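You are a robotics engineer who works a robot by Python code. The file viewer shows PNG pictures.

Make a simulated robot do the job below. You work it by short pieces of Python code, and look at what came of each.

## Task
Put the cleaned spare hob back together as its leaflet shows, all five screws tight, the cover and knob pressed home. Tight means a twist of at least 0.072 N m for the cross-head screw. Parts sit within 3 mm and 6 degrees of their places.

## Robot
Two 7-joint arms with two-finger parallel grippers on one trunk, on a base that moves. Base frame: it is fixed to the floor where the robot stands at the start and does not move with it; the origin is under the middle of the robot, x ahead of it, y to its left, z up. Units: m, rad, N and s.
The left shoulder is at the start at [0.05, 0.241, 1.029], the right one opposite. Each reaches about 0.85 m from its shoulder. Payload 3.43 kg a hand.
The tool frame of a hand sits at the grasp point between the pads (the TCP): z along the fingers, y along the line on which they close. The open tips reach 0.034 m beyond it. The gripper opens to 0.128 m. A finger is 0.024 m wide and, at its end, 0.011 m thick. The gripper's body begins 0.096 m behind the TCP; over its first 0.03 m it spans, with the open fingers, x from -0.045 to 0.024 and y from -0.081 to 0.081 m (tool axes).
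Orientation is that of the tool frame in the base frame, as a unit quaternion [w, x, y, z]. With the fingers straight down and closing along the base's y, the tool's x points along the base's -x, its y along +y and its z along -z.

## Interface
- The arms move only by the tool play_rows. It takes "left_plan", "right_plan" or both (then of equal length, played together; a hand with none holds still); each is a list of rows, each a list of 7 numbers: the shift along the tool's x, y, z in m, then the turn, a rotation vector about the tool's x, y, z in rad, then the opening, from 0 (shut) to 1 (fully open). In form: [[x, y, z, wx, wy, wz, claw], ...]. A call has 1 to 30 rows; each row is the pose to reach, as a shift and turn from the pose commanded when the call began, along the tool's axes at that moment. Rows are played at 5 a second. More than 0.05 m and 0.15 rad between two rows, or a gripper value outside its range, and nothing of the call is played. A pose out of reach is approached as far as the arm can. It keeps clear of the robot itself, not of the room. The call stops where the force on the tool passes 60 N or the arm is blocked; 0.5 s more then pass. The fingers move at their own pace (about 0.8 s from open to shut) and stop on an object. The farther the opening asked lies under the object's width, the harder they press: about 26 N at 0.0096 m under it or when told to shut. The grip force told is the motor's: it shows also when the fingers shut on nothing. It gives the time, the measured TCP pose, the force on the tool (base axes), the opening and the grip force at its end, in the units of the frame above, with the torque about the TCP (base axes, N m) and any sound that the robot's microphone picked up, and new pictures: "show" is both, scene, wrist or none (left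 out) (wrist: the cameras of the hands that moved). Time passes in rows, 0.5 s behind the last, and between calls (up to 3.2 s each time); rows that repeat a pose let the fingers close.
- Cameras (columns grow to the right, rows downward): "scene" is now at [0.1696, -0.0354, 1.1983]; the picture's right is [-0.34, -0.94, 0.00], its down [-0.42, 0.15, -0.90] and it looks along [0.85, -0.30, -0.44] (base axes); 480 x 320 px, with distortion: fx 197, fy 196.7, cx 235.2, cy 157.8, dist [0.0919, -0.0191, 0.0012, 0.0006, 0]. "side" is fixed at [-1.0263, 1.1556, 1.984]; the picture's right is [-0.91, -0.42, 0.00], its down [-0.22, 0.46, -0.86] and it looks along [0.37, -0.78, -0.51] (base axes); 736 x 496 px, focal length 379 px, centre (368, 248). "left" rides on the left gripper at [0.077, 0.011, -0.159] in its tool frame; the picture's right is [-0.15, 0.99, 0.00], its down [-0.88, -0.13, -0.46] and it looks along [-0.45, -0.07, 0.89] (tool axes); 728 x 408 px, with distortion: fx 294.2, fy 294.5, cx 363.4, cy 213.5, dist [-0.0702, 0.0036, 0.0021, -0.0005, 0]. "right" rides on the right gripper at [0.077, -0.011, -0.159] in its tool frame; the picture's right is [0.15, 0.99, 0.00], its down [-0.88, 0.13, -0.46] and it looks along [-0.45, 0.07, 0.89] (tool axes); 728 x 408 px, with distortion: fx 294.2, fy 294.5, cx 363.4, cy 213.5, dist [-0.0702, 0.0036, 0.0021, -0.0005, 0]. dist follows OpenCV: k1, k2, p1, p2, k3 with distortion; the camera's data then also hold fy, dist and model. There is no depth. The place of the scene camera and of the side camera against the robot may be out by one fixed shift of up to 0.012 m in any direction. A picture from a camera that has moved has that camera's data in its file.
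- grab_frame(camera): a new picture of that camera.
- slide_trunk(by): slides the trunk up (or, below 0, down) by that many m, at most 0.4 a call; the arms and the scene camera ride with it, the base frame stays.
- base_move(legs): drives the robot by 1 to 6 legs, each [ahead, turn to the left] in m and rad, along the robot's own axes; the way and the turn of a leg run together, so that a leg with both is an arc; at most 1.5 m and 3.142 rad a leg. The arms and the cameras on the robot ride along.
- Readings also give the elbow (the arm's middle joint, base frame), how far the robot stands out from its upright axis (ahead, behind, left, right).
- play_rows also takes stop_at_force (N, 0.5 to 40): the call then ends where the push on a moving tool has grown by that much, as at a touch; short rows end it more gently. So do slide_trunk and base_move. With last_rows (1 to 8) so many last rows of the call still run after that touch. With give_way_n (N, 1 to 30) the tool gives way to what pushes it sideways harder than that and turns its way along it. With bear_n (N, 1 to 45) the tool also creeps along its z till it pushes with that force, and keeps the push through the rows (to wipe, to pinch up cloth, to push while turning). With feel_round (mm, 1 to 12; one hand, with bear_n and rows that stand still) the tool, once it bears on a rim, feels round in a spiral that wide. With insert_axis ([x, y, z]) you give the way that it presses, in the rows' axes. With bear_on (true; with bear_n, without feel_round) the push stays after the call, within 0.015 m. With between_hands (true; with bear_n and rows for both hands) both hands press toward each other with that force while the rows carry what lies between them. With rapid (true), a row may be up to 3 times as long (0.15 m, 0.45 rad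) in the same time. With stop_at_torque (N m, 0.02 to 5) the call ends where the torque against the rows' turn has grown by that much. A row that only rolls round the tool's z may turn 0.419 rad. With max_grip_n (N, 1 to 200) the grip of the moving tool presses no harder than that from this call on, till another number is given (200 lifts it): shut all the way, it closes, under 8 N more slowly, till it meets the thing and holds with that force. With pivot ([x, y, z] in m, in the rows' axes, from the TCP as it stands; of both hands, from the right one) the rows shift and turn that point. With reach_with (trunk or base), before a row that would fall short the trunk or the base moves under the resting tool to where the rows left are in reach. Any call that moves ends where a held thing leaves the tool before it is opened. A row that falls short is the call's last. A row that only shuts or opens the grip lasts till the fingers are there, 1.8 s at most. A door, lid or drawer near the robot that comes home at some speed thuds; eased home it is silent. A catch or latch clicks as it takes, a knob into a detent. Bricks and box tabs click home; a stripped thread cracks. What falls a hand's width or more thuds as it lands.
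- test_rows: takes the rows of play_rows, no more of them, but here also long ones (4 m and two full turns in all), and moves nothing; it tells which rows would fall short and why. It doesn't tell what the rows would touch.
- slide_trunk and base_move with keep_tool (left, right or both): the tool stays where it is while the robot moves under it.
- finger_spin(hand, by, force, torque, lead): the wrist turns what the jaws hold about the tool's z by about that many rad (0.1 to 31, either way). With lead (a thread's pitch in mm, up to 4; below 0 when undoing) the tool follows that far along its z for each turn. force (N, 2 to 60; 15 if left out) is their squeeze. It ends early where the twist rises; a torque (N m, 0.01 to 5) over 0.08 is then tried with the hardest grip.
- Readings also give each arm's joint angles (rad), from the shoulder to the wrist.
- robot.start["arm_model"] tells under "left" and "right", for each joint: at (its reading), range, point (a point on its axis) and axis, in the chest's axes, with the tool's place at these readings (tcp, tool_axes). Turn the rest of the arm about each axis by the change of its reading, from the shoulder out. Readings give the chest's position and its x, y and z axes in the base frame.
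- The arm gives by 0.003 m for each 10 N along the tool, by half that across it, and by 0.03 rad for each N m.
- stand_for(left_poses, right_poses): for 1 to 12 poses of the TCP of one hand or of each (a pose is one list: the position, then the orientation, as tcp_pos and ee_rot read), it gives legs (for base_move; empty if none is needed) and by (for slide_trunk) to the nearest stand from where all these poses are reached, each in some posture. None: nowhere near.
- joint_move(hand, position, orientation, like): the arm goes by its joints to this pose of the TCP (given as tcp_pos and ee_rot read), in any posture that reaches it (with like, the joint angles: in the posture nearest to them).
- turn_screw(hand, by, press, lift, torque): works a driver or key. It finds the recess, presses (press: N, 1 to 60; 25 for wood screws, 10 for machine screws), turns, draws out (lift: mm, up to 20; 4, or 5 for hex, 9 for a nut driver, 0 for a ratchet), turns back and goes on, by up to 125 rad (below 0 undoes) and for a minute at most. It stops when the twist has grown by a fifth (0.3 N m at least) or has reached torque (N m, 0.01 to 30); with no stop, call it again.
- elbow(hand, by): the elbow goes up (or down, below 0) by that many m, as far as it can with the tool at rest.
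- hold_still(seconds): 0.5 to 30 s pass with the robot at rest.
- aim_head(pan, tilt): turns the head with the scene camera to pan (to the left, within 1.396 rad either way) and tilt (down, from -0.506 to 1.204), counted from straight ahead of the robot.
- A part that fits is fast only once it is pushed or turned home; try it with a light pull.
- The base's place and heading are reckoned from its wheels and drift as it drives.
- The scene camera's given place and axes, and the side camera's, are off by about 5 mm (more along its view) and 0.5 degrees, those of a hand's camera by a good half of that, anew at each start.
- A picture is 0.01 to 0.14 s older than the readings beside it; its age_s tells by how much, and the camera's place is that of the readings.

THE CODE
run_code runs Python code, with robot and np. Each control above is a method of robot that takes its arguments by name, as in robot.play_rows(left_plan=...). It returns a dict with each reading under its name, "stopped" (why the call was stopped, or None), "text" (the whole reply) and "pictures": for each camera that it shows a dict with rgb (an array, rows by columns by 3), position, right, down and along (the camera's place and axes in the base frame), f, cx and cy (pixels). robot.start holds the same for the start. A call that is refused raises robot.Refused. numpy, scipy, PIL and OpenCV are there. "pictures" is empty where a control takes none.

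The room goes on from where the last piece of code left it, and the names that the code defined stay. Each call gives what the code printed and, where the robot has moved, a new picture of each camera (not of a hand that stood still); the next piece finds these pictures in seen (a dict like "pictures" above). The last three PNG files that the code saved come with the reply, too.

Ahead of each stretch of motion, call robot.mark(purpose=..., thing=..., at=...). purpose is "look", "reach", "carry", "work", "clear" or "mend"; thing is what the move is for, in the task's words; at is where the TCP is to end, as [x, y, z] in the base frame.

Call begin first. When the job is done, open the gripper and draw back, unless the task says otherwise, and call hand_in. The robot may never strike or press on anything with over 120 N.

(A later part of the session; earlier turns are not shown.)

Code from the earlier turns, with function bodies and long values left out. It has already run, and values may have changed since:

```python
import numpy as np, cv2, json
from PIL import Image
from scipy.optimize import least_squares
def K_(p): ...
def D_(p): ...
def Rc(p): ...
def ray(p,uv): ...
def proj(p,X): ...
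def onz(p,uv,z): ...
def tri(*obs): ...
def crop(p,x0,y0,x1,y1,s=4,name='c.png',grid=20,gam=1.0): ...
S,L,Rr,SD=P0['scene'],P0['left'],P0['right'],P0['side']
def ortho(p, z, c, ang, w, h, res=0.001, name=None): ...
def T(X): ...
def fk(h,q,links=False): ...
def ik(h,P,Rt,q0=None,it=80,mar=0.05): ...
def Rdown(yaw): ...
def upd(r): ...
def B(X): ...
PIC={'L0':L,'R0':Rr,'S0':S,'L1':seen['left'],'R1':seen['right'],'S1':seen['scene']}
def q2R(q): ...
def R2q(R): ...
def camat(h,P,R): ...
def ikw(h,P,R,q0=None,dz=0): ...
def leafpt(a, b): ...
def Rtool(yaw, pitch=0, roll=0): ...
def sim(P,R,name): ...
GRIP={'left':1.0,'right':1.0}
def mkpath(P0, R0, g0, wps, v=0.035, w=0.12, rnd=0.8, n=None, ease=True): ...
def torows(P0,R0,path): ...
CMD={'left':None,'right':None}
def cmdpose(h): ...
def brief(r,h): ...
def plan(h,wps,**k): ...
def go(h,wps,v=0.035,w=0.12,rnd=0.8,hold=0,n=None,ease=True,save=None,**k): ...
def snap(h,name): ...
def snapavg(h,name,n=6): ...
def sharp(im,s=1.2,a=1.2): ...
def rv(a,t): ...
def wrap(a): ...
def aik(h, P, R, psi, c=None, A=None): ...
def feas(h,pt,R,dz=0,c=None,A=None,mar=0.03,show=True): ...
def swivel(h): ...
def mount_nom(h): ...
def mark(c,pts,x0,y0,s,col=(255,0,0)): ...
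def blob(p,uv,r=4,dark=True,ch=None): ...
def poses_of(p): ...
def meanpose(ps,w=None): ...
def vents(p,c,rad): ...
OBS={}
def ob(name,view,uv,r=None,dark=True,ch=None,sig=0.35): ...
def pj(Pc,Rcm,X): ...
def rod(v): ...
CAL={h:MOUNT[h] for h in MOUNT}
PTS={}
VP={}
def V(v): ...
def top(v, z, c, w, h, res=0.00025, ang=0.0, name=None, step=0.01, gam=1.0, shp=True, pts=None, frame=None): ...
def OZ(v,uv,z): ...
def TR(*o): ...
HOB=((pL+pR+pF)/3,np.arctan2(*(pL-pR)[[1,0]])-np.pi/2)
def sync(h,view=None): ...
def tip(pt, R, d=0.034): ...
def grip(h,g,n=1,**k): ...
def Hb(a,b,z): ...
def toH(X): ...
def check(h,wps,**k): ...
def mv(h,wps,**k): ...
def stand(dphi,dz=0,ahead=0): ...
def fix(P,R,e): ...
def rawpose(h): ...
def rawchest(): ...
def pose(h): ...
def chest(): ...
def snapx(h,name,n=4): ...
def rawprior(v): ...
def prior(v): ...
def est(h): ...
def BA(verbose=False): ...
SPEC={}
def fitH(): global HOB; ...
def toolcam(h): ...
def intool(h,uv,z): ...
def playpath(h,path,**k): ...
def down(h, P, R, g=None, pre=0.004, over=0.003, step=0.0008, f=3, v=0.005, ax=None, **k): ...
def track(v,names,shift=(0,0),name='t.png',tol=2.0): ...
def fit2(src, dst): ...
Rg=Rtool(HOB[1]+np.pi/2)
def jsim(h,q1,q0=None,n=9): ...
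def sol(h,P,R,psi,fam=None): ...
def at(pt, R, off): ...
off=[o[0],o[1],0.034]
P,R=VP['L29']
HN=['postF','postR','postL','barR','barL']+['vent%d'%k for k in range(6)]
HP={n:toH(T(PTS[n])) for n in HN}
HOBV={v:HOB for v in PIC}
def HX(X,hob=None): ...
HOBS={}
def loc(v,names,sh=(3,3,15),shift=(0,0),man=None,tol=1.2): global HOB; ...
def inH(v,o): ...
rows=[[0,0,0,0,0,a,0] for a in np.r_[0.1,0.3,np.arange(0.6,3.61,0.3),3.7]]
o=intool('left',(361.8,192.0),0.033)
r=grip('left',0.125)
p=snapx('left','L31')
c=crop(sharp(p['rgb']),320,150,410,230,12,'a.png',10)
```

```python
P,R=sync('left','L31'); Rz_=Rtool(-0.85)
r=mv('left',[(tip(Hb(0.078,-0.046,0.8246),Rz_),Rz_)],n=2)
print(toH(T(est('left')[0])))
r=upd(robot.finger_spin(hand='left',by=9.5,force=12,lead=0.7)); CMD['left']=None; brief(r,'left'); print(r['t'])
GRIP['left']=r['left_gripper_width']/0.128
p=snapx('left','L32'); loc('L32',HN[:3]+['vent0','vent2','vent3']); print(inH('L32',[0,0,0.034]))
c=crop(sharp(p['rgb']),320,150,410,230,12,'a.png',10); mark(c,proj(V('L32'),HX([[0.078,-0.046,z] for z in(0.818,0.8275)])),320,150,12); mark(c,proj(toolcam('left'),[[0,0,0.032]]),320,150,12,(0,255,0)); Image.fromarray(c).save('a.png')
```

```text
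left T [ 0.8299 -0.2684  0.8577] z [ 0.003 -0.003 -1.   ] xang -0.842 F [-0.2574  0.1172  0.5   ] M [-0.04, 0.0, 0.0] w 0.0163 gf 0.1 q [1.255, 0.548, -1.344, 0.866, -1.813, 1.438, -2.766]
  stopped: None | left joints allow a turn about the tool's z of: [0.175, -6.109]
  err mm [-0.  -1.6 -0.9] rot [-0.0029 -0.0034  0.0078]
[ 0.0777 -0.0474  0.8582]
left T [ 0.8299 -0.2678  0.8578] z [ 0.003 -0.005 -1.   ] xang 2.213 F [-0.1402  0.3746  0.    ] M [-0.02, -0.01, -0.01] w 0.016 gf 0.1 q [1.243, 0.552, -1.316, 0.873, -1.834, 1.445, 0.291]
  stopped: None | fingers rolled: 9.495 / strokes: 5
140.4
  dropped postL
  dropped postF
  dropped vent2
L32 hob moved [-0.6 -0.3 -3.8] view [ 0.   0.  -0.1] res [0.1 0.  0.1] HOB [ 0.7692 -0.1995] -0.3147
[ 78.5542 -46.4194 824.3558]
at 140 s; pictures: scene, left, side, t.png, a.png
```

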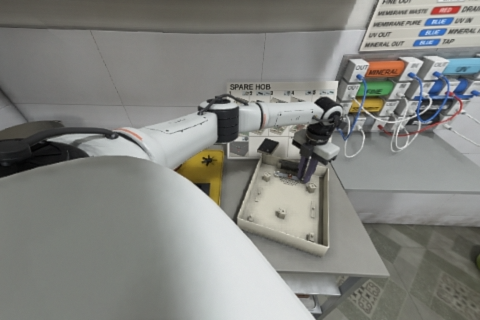

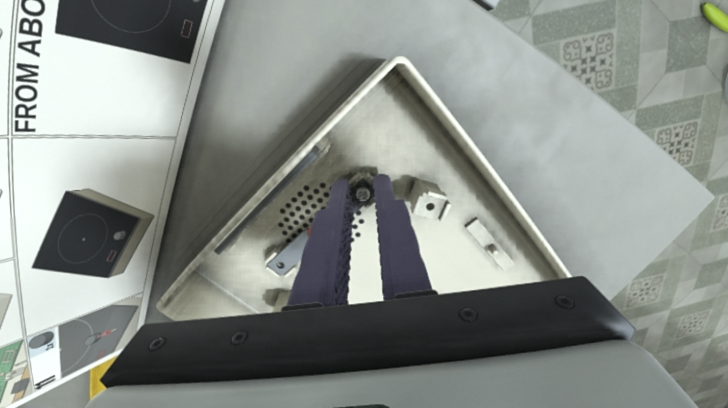

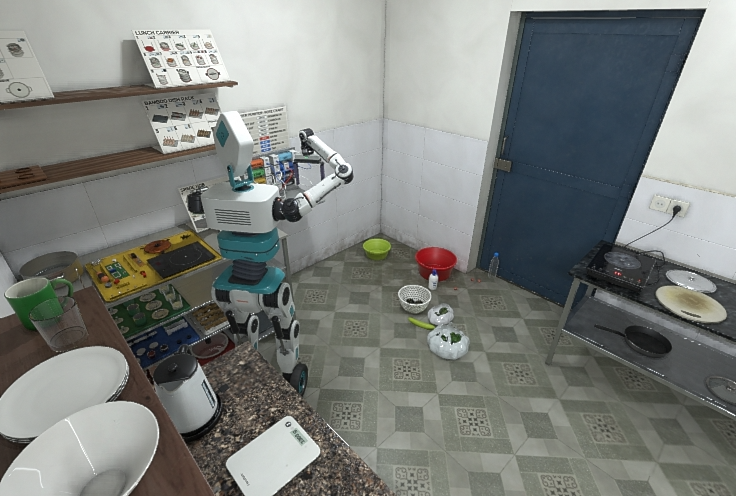

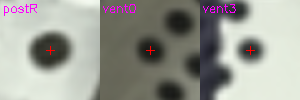

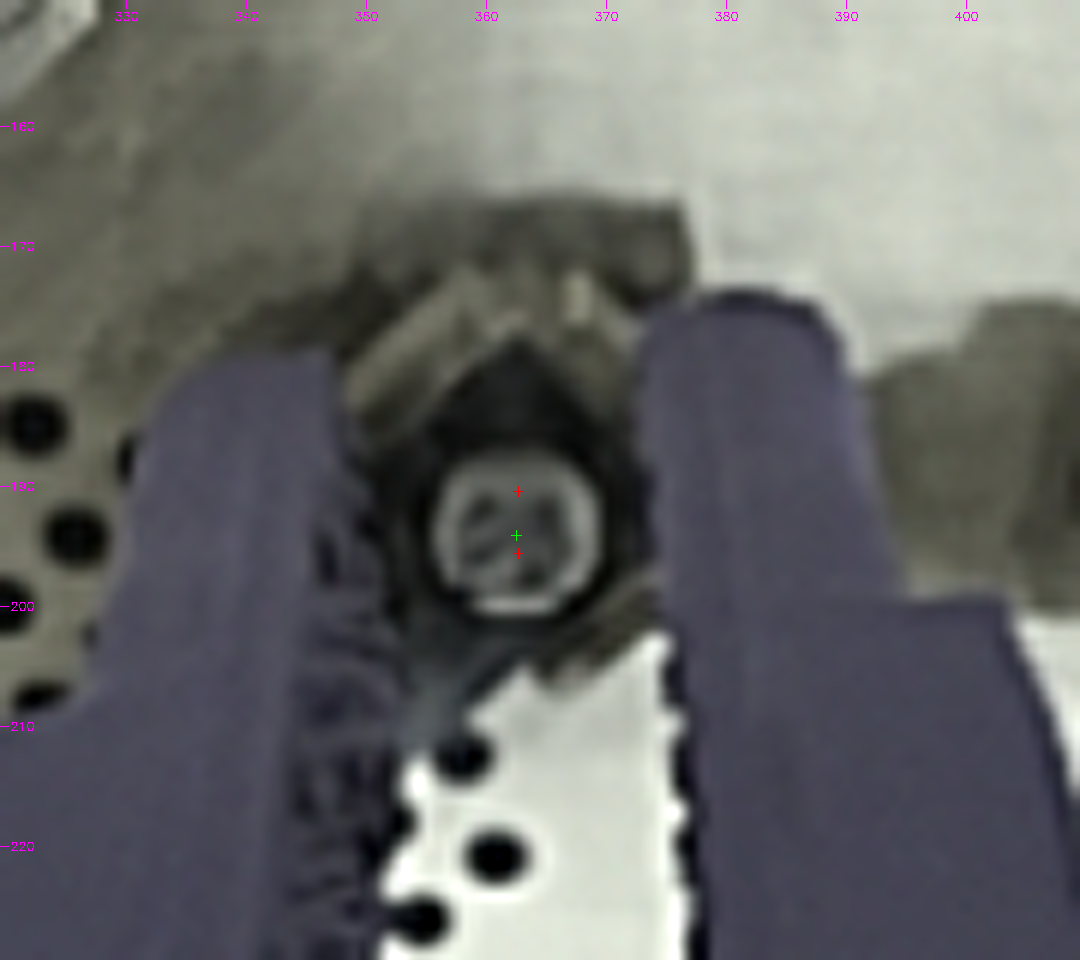

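```python
P,R=sync('left','L32'); s1=T(PTS['scr1']); print(s1)
Rs=Rtool(1.57)
robot.mark(purpose='reach',thing='screw 2',at=list(tip((s1[0],s1[1],0.817),Rs)))
wps=[(P+[0,0,0.055],R,0.14),(B((0.81,0.0,0.935)),Rtool(1.7)),(B((0.70,0.38,0.925)),Rs),(tip((s1[0]+0.005,s1[1]-0.003,0.86),Rs),Rs),(tip((s1[0],s1[1],0.832),Rs),Rs,0.14)]
r=mv('left',wps,v=0.04); p=snapx('left','L33'); print(swivel('left'))
c=crop(sharp(p['rgb']),330,155,400,235,10,'a.png',10); u=proj(V('L33'),[PTS['scr1']]); print(u); mark(c,u,330,155,10); Image.fromarray(c).save('a.png')
```

```text
[0.5666 0.4834 0.8145]
left T [0.5693 0.4857 0.8659] z [ 0.  0. -1.] xang 1.567 F [ 1.0417  0.0694 -1.1   ] M [-0.02, -0.02, 0.0] w 0.0177 gf 0.1 q [0.841, 2.515, -2.358, 1.834, -0.675, 0.408, -2.229]
  stopped: None | left joints allow a turn about the tool's z of: [0.873, -6.283]
  err mm [ 2.6  2.3 -0.1] rot [ 0.     0.    -0.003]
164.8895495674576
[[366.217  181.0276]]
at 146 s; pictures: scene, left, side, a.png
```

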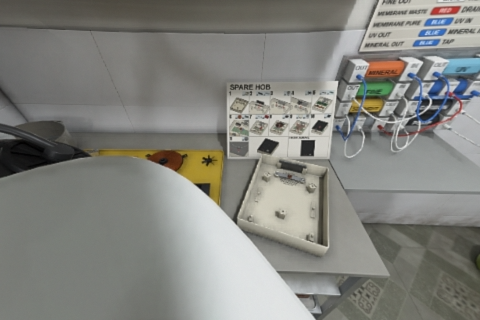

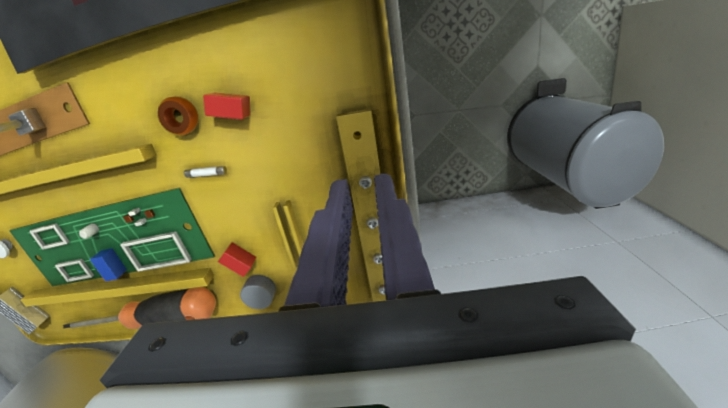

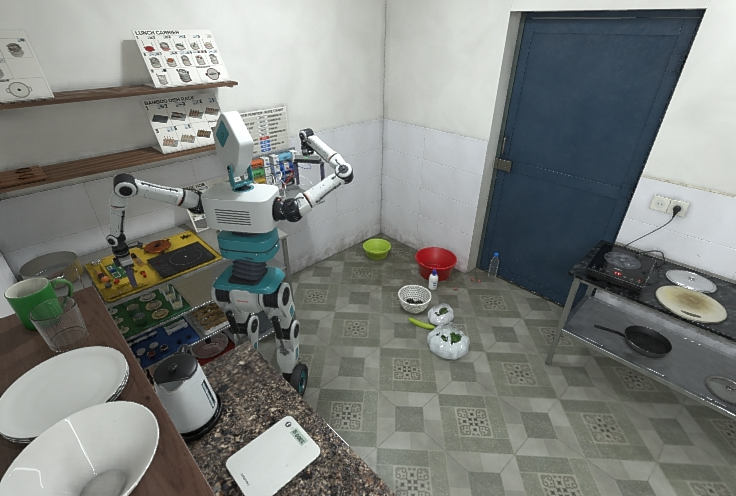

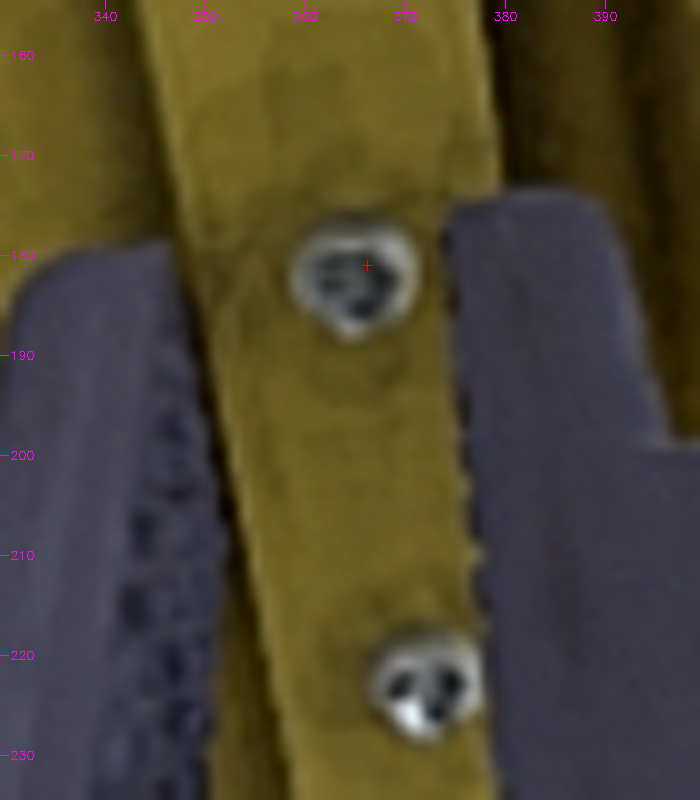

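```python
X=OZ('L33',(365.0,182.2),0.8176); print(X,T(prior('L33')[0]))
P,R=sync('left'); 
r=down('left',tip((X[0],X[1],0.8165),R),R,pre=0.003,over=0.002,f=2.5)
p=snapx('left','L34'); P,R=prior('L34'); print('tips',T(P+0.034*R[:,2])); sync('left')
c=crop(sharp(p['rgb']),330,160,400,230,10,'a.png',10); mark(c,proj(toolcam('left'),[[0,0,0.033]]),330,160,10); Image.fromarray(c).save('a.png')
```

```text
[0.5675 0.483  0.8176] [0.5696 0.485  0.8663]
left T [0.5654 0.482  0.8506] z [ 0.  0. -1.] xang 1.567 F [ 0.6664 -0.9251  1.4   ] M [-0.02, 0.0, 0.0] w 0.0177 gf 0.0 q [0.874, 2.484, -2.402, 1.827, -0.688, 0.368, -2.218]
  stopped: stopped in row 10 (left hand): the force on the tool changed by as much as was asked; the commanded pose now lies on the row's line, as far along as the tool got | left joints allow a turn about the tool's z of: [0.873, -6.283] / stopped in row 10 (left hand): the force on the tool changed by as much as was asked; the commanded pose now lies on the row's line, as far along as the tool got
tips [0.5657 0.4824 0.8167]
at 148 s; pictures: scene, left, side, a.png
```

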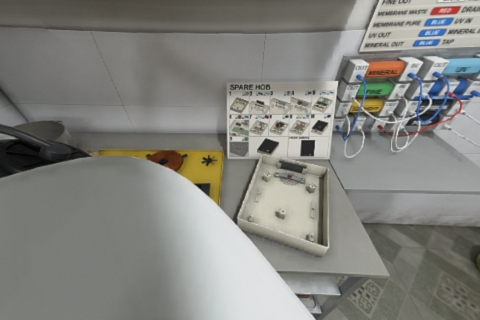

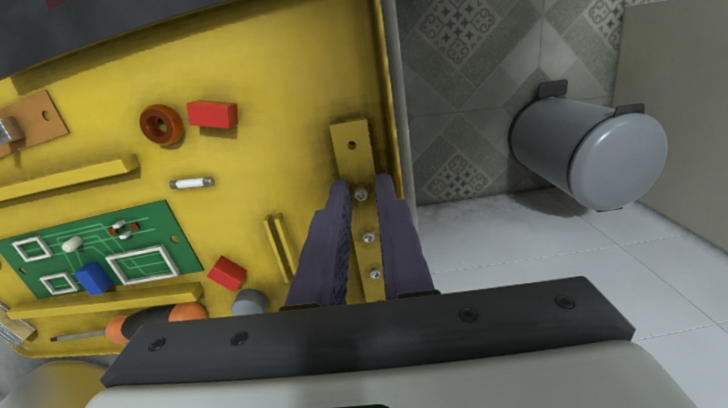

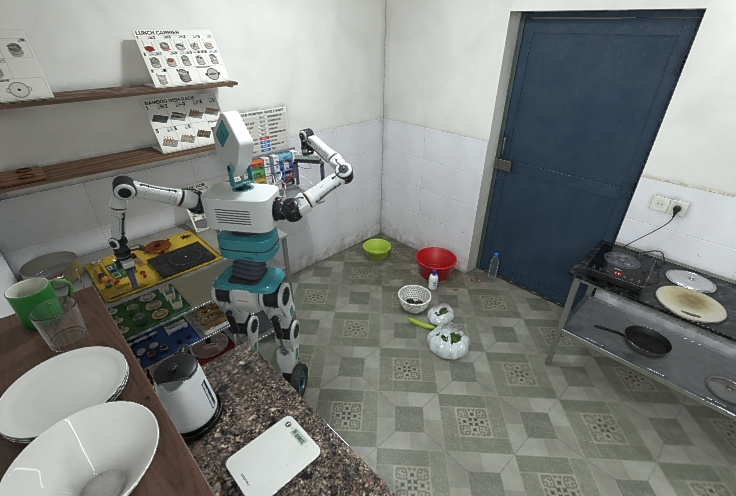

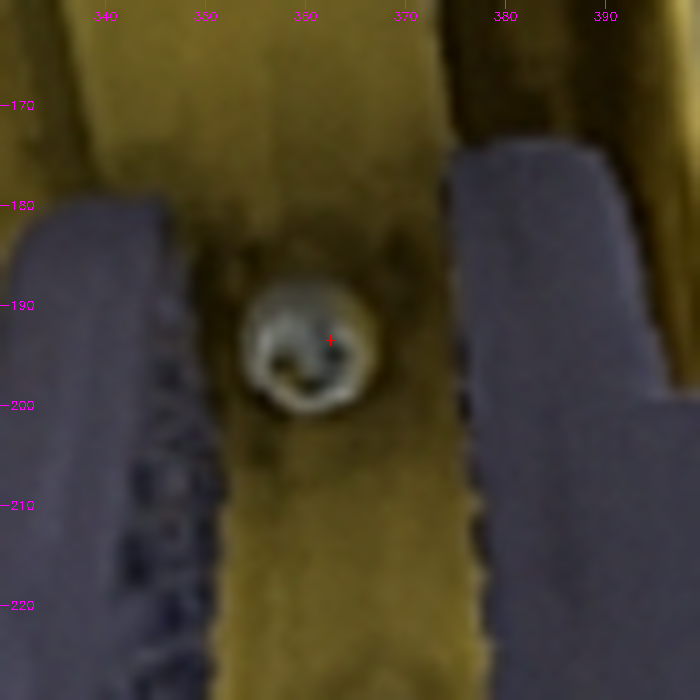

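```python
P,R=cmdpose('left')
r=playpath('left',[(P+R@[0,-0.001,0],R,0.0)]*2)
r=grip('left',0.0) if r['left_grasp_force']<20 else r
P,R=cmdpose('left')
robot.mark(purpose='carry',thing='screw 2',at=list(tip(Hb(0.078,0.046,0.826),Rg)))
r=mv('left',[(P+[0,0,0.012],R)],v=0.006)
Rq=Rtool(HOB[1]+np.pi/2+3.0)
w1=[(P+[0,0,0.04],R),(B((0.64,0.45,0.92)),Rtool(1.6)),(B((0.78,0.32,0.94)),Rtool(2.0))]
w2=[(B((0.84,0.08,0.94)),Rtool(3.0)),(tip(Hb(0.078,0.06,0.885),Rq),Rq),(tip(Hb(0.078,0.046,0.865),Rq),Rq),(tip(Hb(0.078,0.046,0.838),Rq),Rq)]
print(check('left',w1+w2,w=0.14))
p=snapx('left','L35')
c=crop(sharp(p['rgb']),335,165,390,220,12,'a.png',10,gam=0.7); mark(c,proj(toolcam('left'),[[0,0,0.033]]),335,165,12); Image.fromarray(c).save('a.png')
```

```text
left T [0.567  0.4825 0.85  ] z [ 0.  0. -1.] xang 1.567 F [0.0236 0.2224 0.7   ] M [0.01, 0.03, 0.02] w 0.0079 gf 25.5 q [0.873, 2.482, -2.396, 1.827, -0.688, 0.37, -2.215]
  stopped: None | left joints allow a turn about the tool's z of: [0.873, -6.283]
left T [0.5674 0.4809 0.8634] z [ 0.  0. -1.] xang 1.567 F [-0.1516  0.6907 -0.2   ] M [0.01, -0.03, 0.01] w 0.0079 gf 26.4 q [0.845, 2.506, -2.368, 1.843, -0.684, 0.391, -2.217]
  stopped: None | left joints allow a turn about the tool's z of: [0.873, -6.283]
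  err mm [ 0.7 -1.4  0.7] rot [-0.0014 -0.0004 -0.0011]
TEST 29 left hand would fall short: row 28, 29 (row 28: joint 1, 2 at its end (1 is at the shoulder); short by 0.019 m and 0.0 rad; another posture of the arm reaches the last pose; with reach_with the robot looks for a place from which the rows are in reach)
False
at 151 s; pictures: scene, left, side, a.png
```

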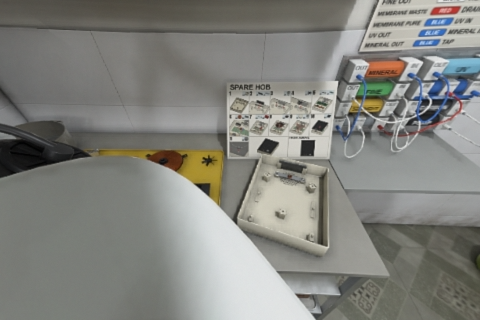

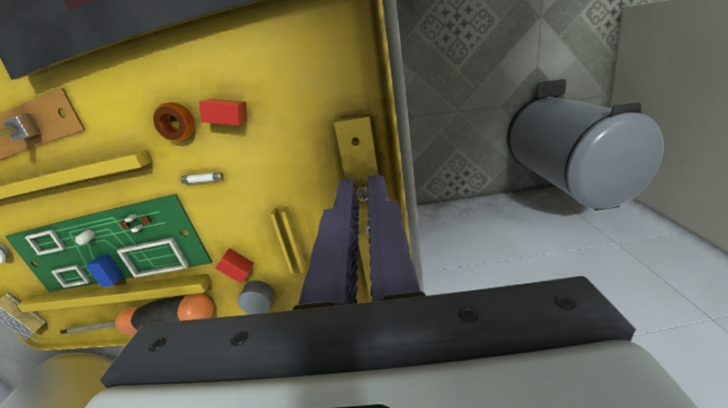

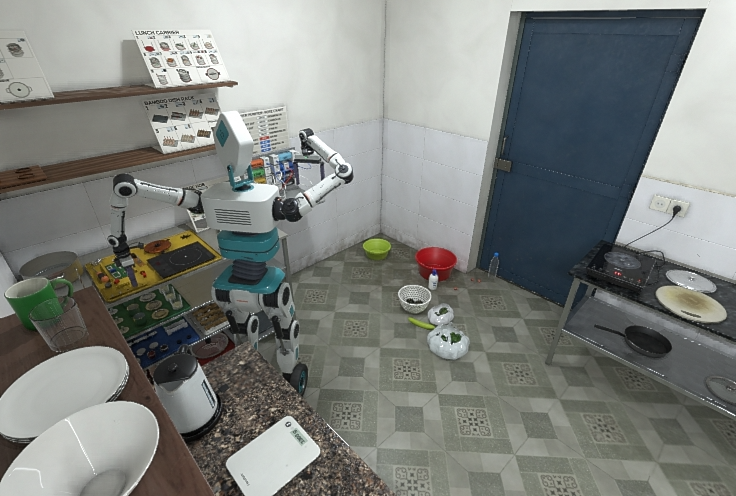

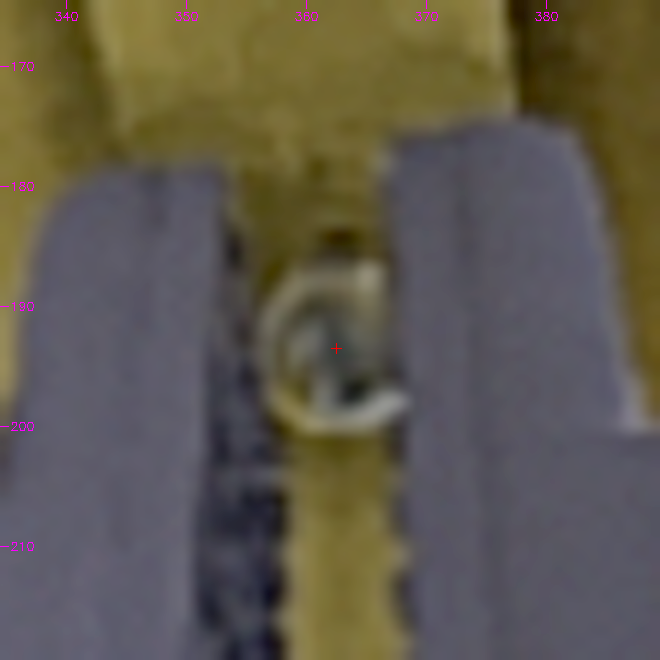

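```python
def sync(h,view=None,a=1.0):
    m=VP[view] if view in VP else est(h)
    CMD[h]=m if (CMD[h] is None or a>=1) else meanpose([m,CMD[h]],[a,1-a]); return CMD[h]
r=mv('left',w1); print(swivel('left'))
r=mv('left',w2,w=0.14); print(swivel('left'))
p=snapx('left','L36'); loc('L36',HN[:3]+['vent0','vent2','vent3','vent5']); print(inH('L36',[0,0,0.042]))
c=crop(sharp(p['rgb']),320,150,410,230,12,'a.png',10); mark(c,proj(V('L36'),HX([[0.078,0.046,z] for z in(0.818,0.820)])),320,150,12); Image.fromarray(c).save('a.png')
```

```text
left T [0.781  0.3191 0.9393] z [ 0.003  0.001 -1.   ] xang 2.002 F [0.2931 0.6435 0.6   ] M [0.03, -0.02, -0.01] w 0.0079 gf 26.0 q [0.044, 2.344, -1.396, 1.84, -0.328, 0.543, -1.389]
  stopped: None | left joints allow a turn about the tool's z of: [2.094, -5.585]
  err mm [ 1.  -0.9 -0.7] rot [ 0.0011 -0.0026  0.0018]
170.2737204518369
left T [ 0.8589 -0.1809  0.8731] z [ 0.     0.003 -1.   ] xang -2.028 F [-0.6671  0.0707 -0.6   ] M [0.04, 0.0, 0.0] w 0.0079 gf 26.2 q [1.058, 0.791, -1.019, 1.143, -1.962, 1.573, 2.283]
  stopped: None | left joints allow a turn about the tool's z of: [5.236, -0.698]
  err mm [ 1.2 -1.   1.1] rot [ 0.0028 -0.0001 -0.0004]
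70.97429891047189
  dropped postR
  dropped vent3
  dropped vent5
L36 hob moved [-0.1 -0.7  0.4] view [ 0.   0.  -0.2] res [0.2 0.2 0.3 1. ] HOB [ 0.7691 -0.2002] -0.3143
[ 78.894   46.2051 831.4545]
at 160 s; pictures: scene, left, side, t.png, a.png
```

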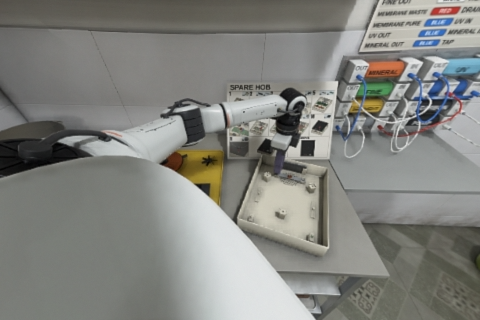

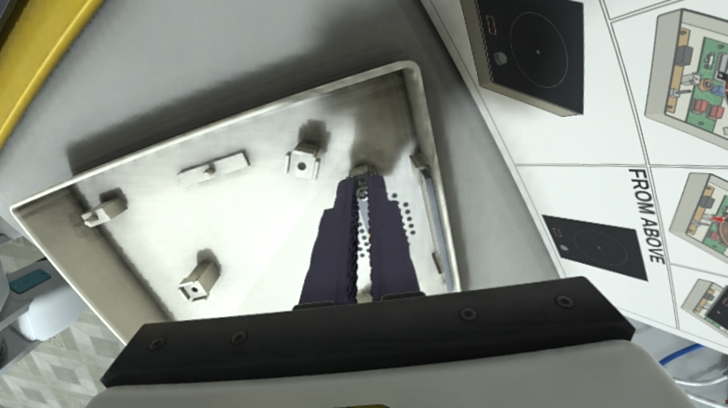

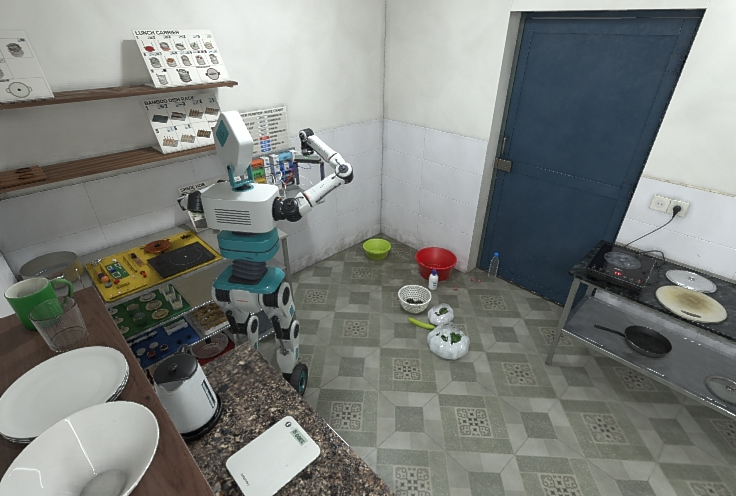

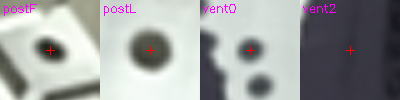

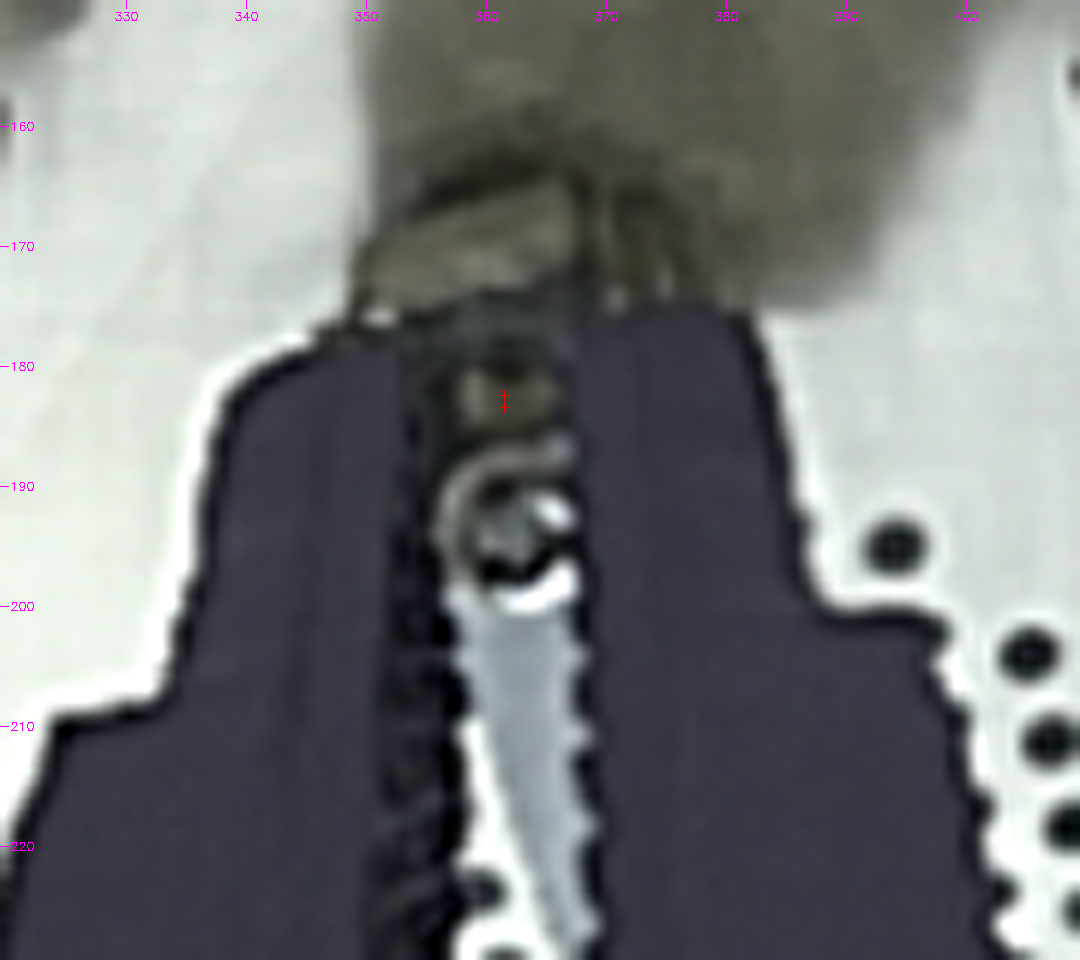

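```python
def occl(h,w):
    m=np.zeros((408,728),np.uint8); pc=toolcam(h)
    for s in(-1,1):
        for (z0,t0,z1,t1) in((0.034,0.011,0.003,0.013),(0.003,0.018,-0.09,0.026)):
            X=[[x,s*(w/2+t),z] for x in(-.012,.012) for z,tt in((z0,t0),(z1,t1)) for t in(0,tt)]
            cv2.fillConvexPoly(m,cv2.convexHull(proj(pc,X).round().astype(np.int32)),1)
    body=[(100,380),(135,320),(585,272),(640,335),(728,408),(80,408)] if h=='left' else [(95,295),(135,255),(590,305),(620,360),(660,408),(20,408)]
    cv2.fillPoly(m,[np.array(body,np.int32)],1)
    return cv2.dilate(m,np.ones((9,9),np.uint8))
_loc=loc
def loc(v,names=None,**k):
    p=V(v); m=occl(p['hand'],p['w']); ns=[]
    for n in (names or HVIS):
        u=proj(p,HX(HP[n]))[0]+k.get('shift',(0,0))
        if 6<u[0]<722 and 6<u[1]<402 and not m[int(u[1]),int(u[0])]: ns.append(n)
    _loc(v,ns,**k)
HVIS=['postF','postR','postL','vent0','vent2','vent3','vent5']
loc('L36'); print(inH('L36',[0,0,0.042]))
P,R=sync('left','L36',0.7)
r=down('left',tip(Hb(0.078,0.0461,0.8255),R),R,pre=0.004,over=0.003,f=2,v=0.003)
p=snapx('left','L37'); loc('L37',sh=(1,1,5)); print(inH('L37',[0,0,0.034]))
c=crop(sharp(p['rgb']),320,150,410,230,12,'a.png',10); mark(c,proj(V('L37'),HX([[0.078,0.046,z] for z in(0.818,0.828)])),320,150,12); Image.fromarray(c).save('a.png')
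```

```text
L36 hob moved [ 0.1 -0.1 -0.2] view [-0.   0.  -0.3] res [0.1 0.1] HOB [ 0.7692 -0.2003] -0.3145
[ 78.7735  46.2879 831.3506]
left T [ 0.8567 -0.1809  0.8658] z [ 0.     0.003 -1.   ] xang -2.029 F [-0.223  -0.8308  0.3   ] M [0.02, -0.04, -0.01] w 0.0079 gf 26.5 q [1.047, 0.787, -1.023, 1.136, -1.965, 1.559, 2.281]
  stopped: stopped in row 5 (left hand): the force on the tool changed by as much as was asked; the commanded pose now lies on the row's line, as far along as the tool got | left joints allow a turn about the tool's z of: [5.236, -0.698] / stopped in row 5 (left hand): the force on the tool changed by as much as was asked; the commanded pose now lies on the row's line, as far along as the tool got
L37 hob moved [-0.2  0.4  0.6] view [ 0.  -0.1 -0. ] res [0. 0.] HOB [ 0.769  -0.1999] -0.3139
[ 77.9474  45.3548 832.3988]
at 161 s; pictures: scene, left, side, t.png, a.png
```

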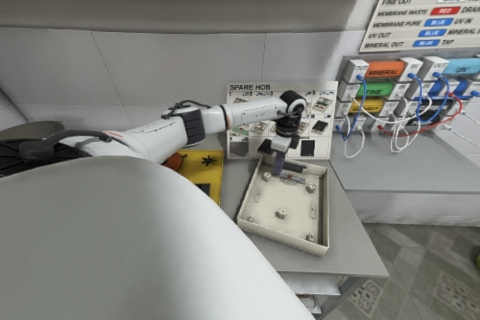

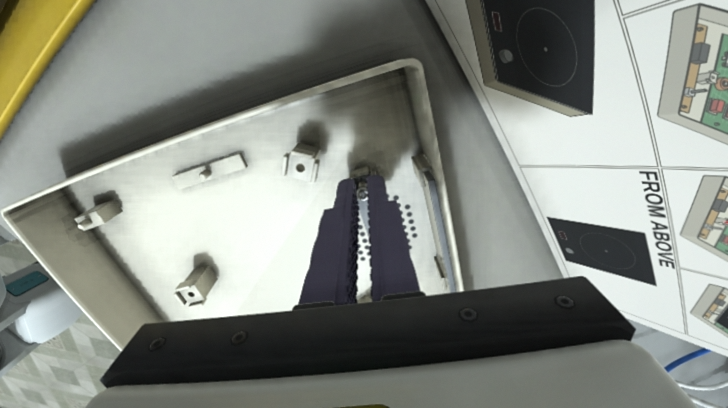

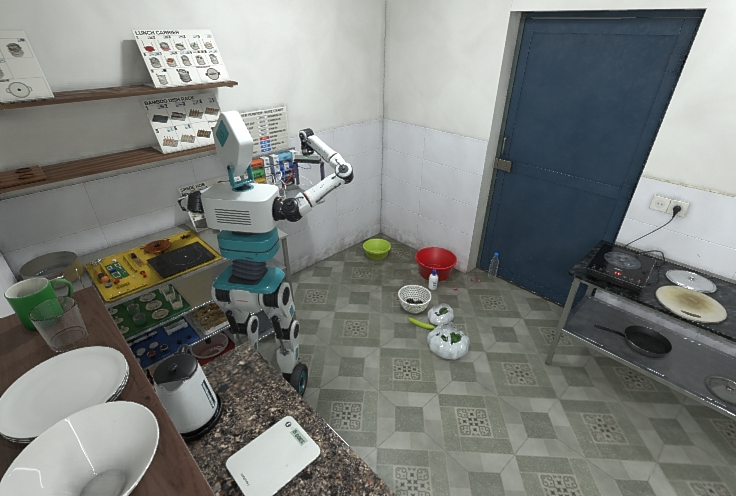

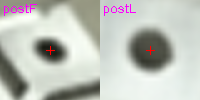

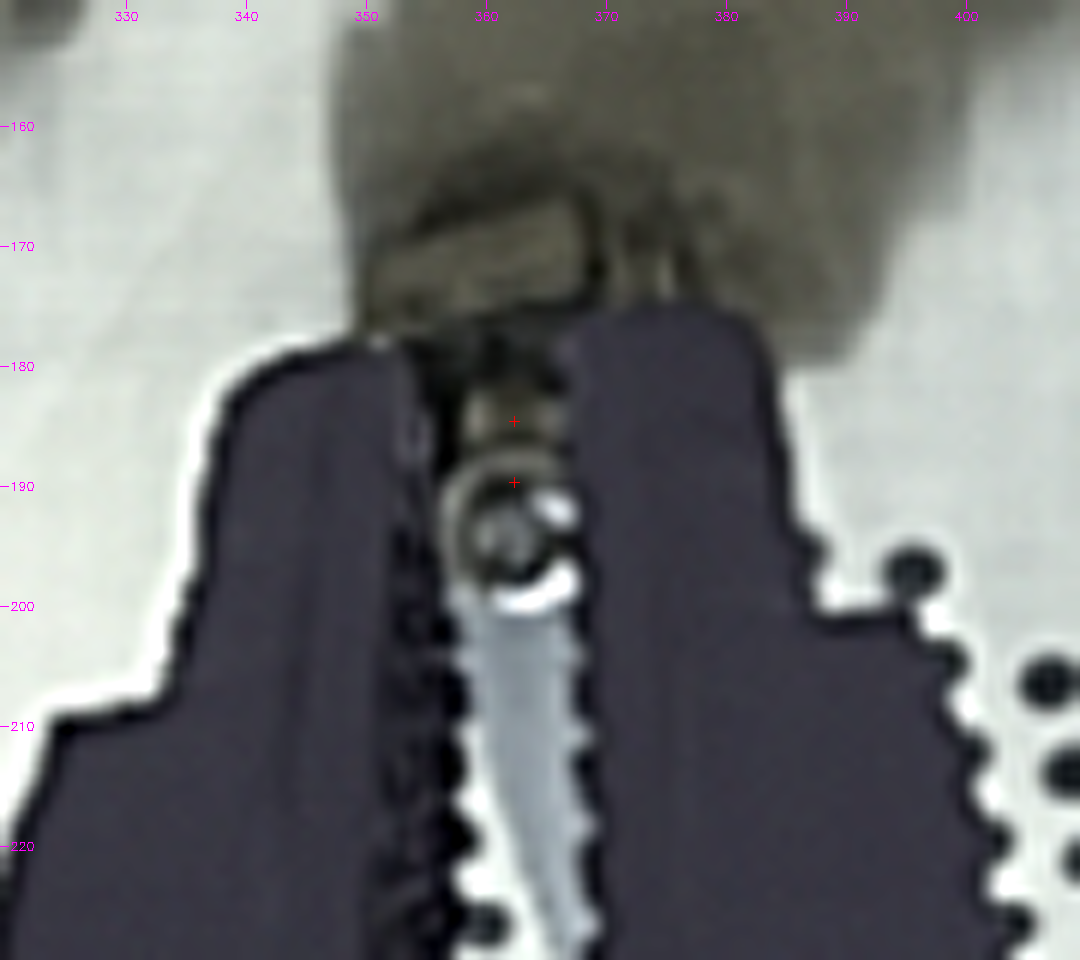

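```python
P,R=sync('left','L37')
r=down('left',tip(Hb(0.078,0.0463,0.8255),R),R,pre=0.0065,over=0.003,f=3,v=0.003)
p=snapx('left','L38'); loc('L38',sh=(1,1,5)); print(inH('L38',[0,0,0.034]))
c=crop(sharp(p['rgb']),320,150,410,230,12,'a.png',10); mark(c,proj(V('L38'),HX([[0.078,0.046,z] for z in(0.818,0.828)])),320,150,12); Image.fromarray(c).save('a.png')
```

```text
left T [ 0.8575 -0.1801  0.8593] z [ 0.     0.003 -1.   ] xang -2.029 F [0.1759 0.3861 0.1   ] M [-0.01, 0.03, -0.01] w 0.0079 gf 26.3 q [1.038, 0.785, -1.025, 1.129, -1.967, 1.546, 2.276]
  stopped: stopped in row 11 (left hand): the force on the tool changed by as much as was asked; the commanded pose now lies on the row's line, as far along as the tool got | left joints allow a turn about the tool's z of: [5.236, -0.698] / stopped in row 11 (left hand): the force on the tool changed by as much as was asked; the commanded pose now lies on the row's line, as far along as the tool got
L38 hob moved [-0.  -0.2  0.1] view [ 0.  0. -0.] res [0. 0.] HOB [ 0.769  -0.2001] -0.3137
[ 78.2002  46.8886 826.5622]
at 164 s; pictures: scene, left, side, t.png, a.png
```

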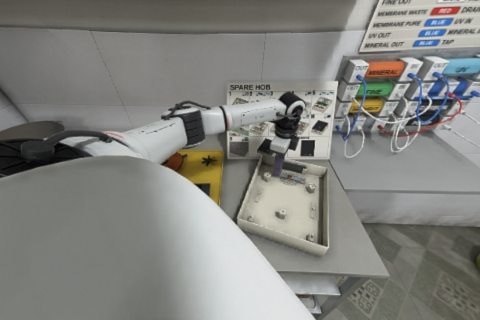

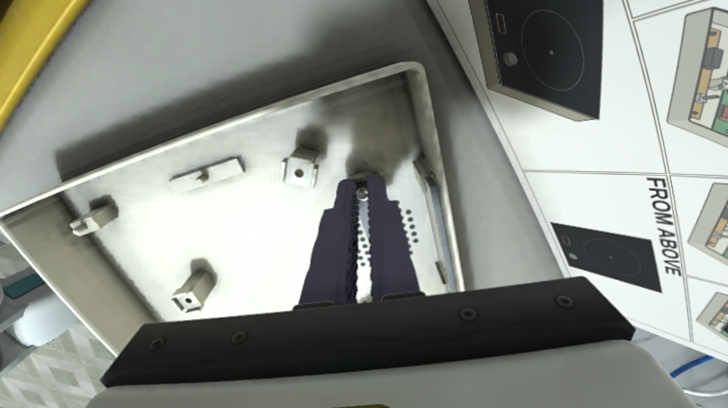

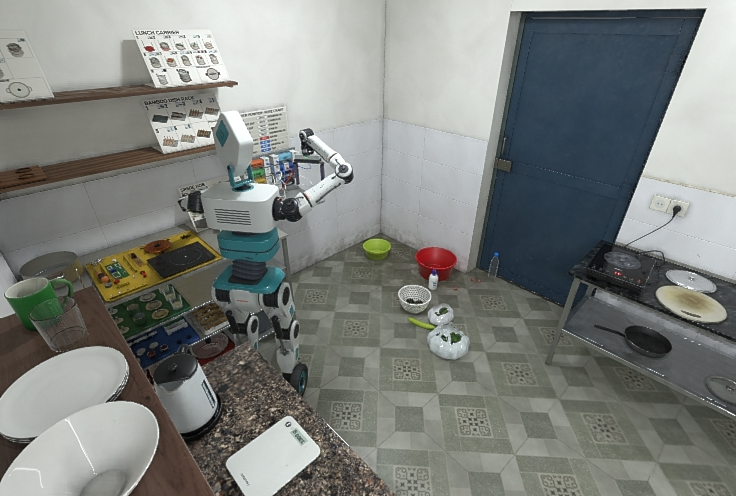

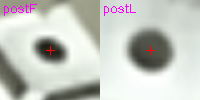

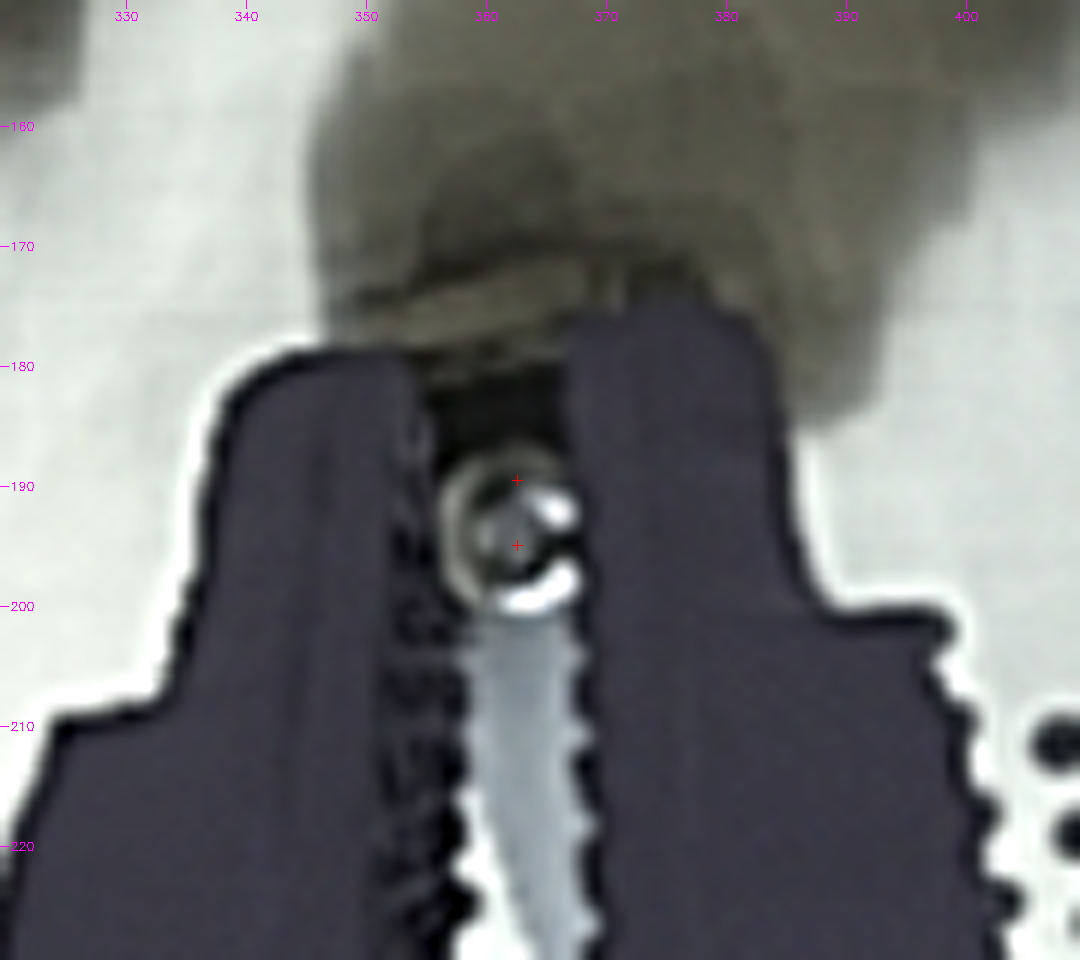

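```python
robot.mark(purpose='work',thing='screw 2',at=list(VP['L38'][0]))
def spin(tot,piv=0.0):
    a=np.r_[0.12,0.36,np.arange(0.7,tot-0.15,0.34),tot-0.08,tot]
    r=upd(robot.play_rows(left_plan=[[0,0,0,0,0,float(x),0] for x in a],bear_n=3,**({'pivot':[piv,0,0.034]} if piv else {}))); CMD['left']=None; brief(r,'left'); return r
r=spin(4.9)
sync('left'); robot.mark(purpose='clear',thing='screw 2',at=list(CMD['left'][0]+[0,0,0.05])); r=grip('left',0.14)
p=snapx('left','L39'); loc('L39'); print(inH('L39',[0,0,0.034]))
c=crop(sharp(p['rgb']),320,150,410,230,12,'a.png',10); mark(c,proj(V('L39'),HX([[0.078,0.046,z] for z in(0.818,0.8275)])),320,150,12); Image.fromarray(c).save('a.png')
```

```text
left T [ 0.8568 -0.1795  0.8593] z [ 0.002 -0.    -1.   ] xang -0.650 F [-0.281  -0.1051  2.5   ] M [-0.04, -0.01, 0.02] w 0.0079 gf 25.7 q [1.196, 0.833, -1.332, 1.133, -1.778, 1.424, -2.59]
  stopped: None | left joints allow a turn about the tool's z of: [0.349, -5.585]
left T [ 0.8563 -0.1793  0.8582] z [ 0.  0. -1.] xang -0.646 F [ 0.4211 -0.2695 -0.3   ] M [0.01, 0.0, -0.05] w 0.0181 gf 0.1 q [1.194, 0.833, -1.333, 1.133, -1.78, 1.424, -2.585]
  stopped: None | left joints allow a turn about the tool's z of: [0.349, -5.585]
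L39 hob moved [ 0.3  0.3 -1.7] view [-0.  -0.  -0.3] res [0.1 0.2 0.2 0.1] HOB [ 0.7692 -0.1998] -0.3155
[ 76.7392  47.0406 824.3602]
at 168 s; pictures: scene, left, side, t.png, a.png
```

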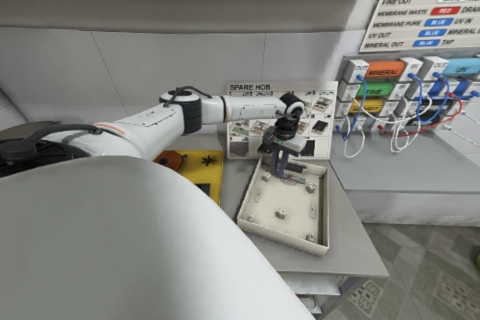

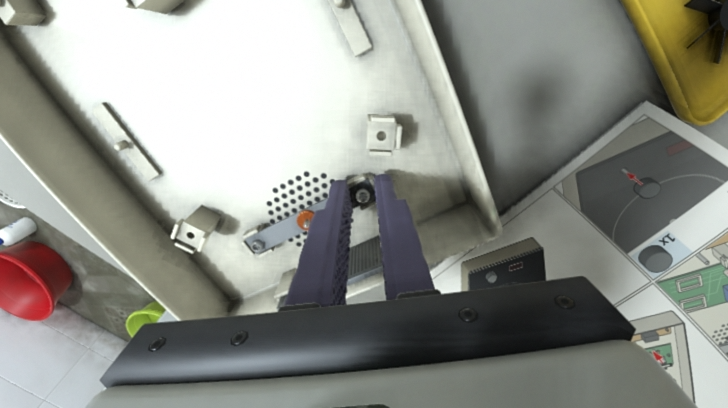

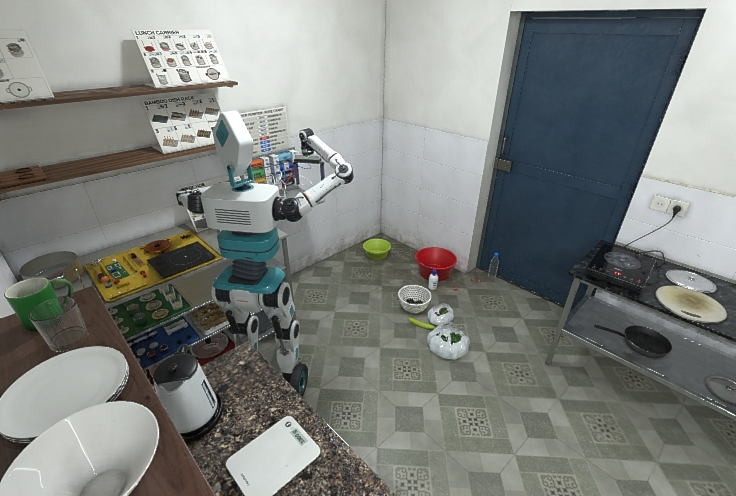

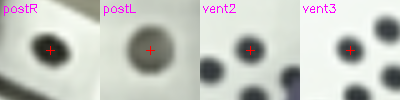

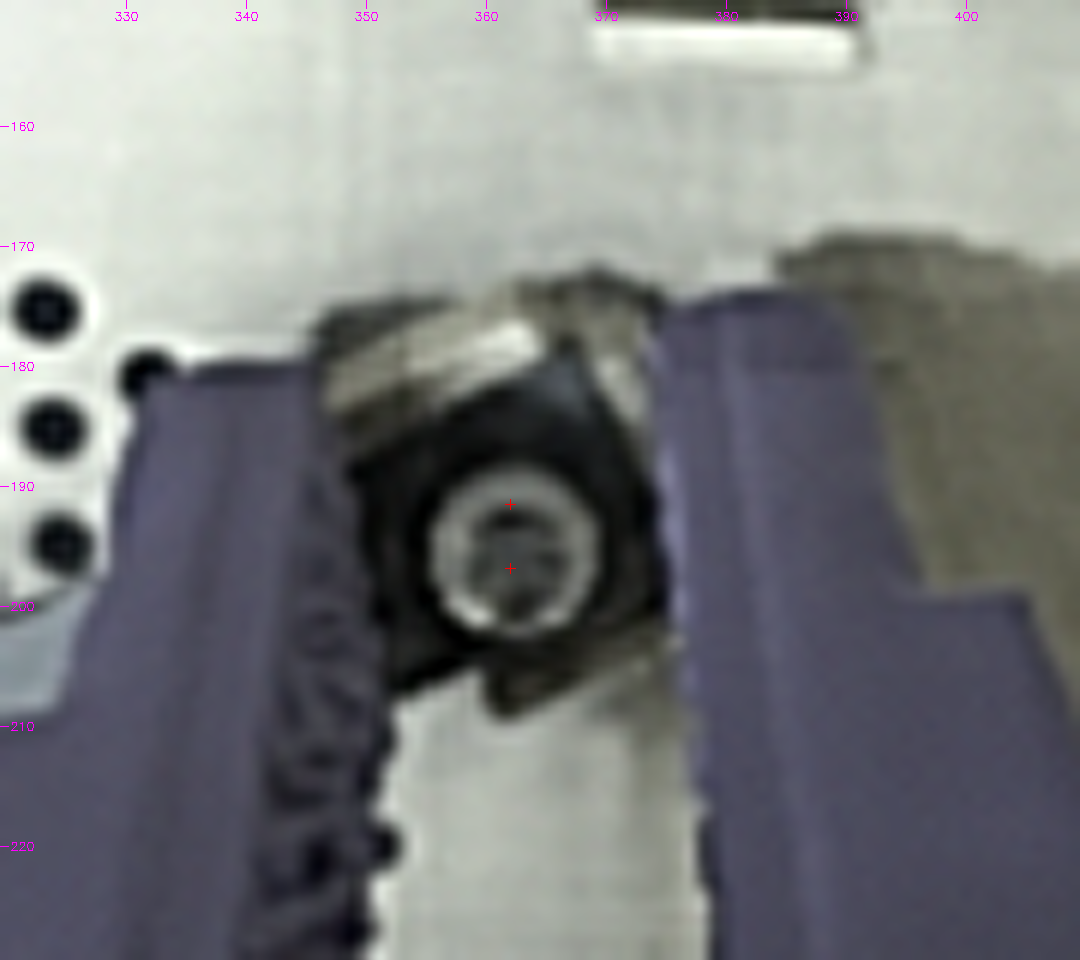

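```python
a=crop(S,0,0,330,40,5,'a.png',20,gam=0.6); b=crop(SD,0,120,330,200,5,'a.png',20,gam=0.7); Image.fromarray(np.vstack([a,b])).save('a.png')
ims=[top(v,0.817,(0.835,0.575),0.07,0.25,0.00025) for v in('L6','L7','L9','L8','L33')]
Image.fromarray(np.hstack(ims)).save('b.png')
```

```text
at 168 s; pictures: a.png, b.png
```

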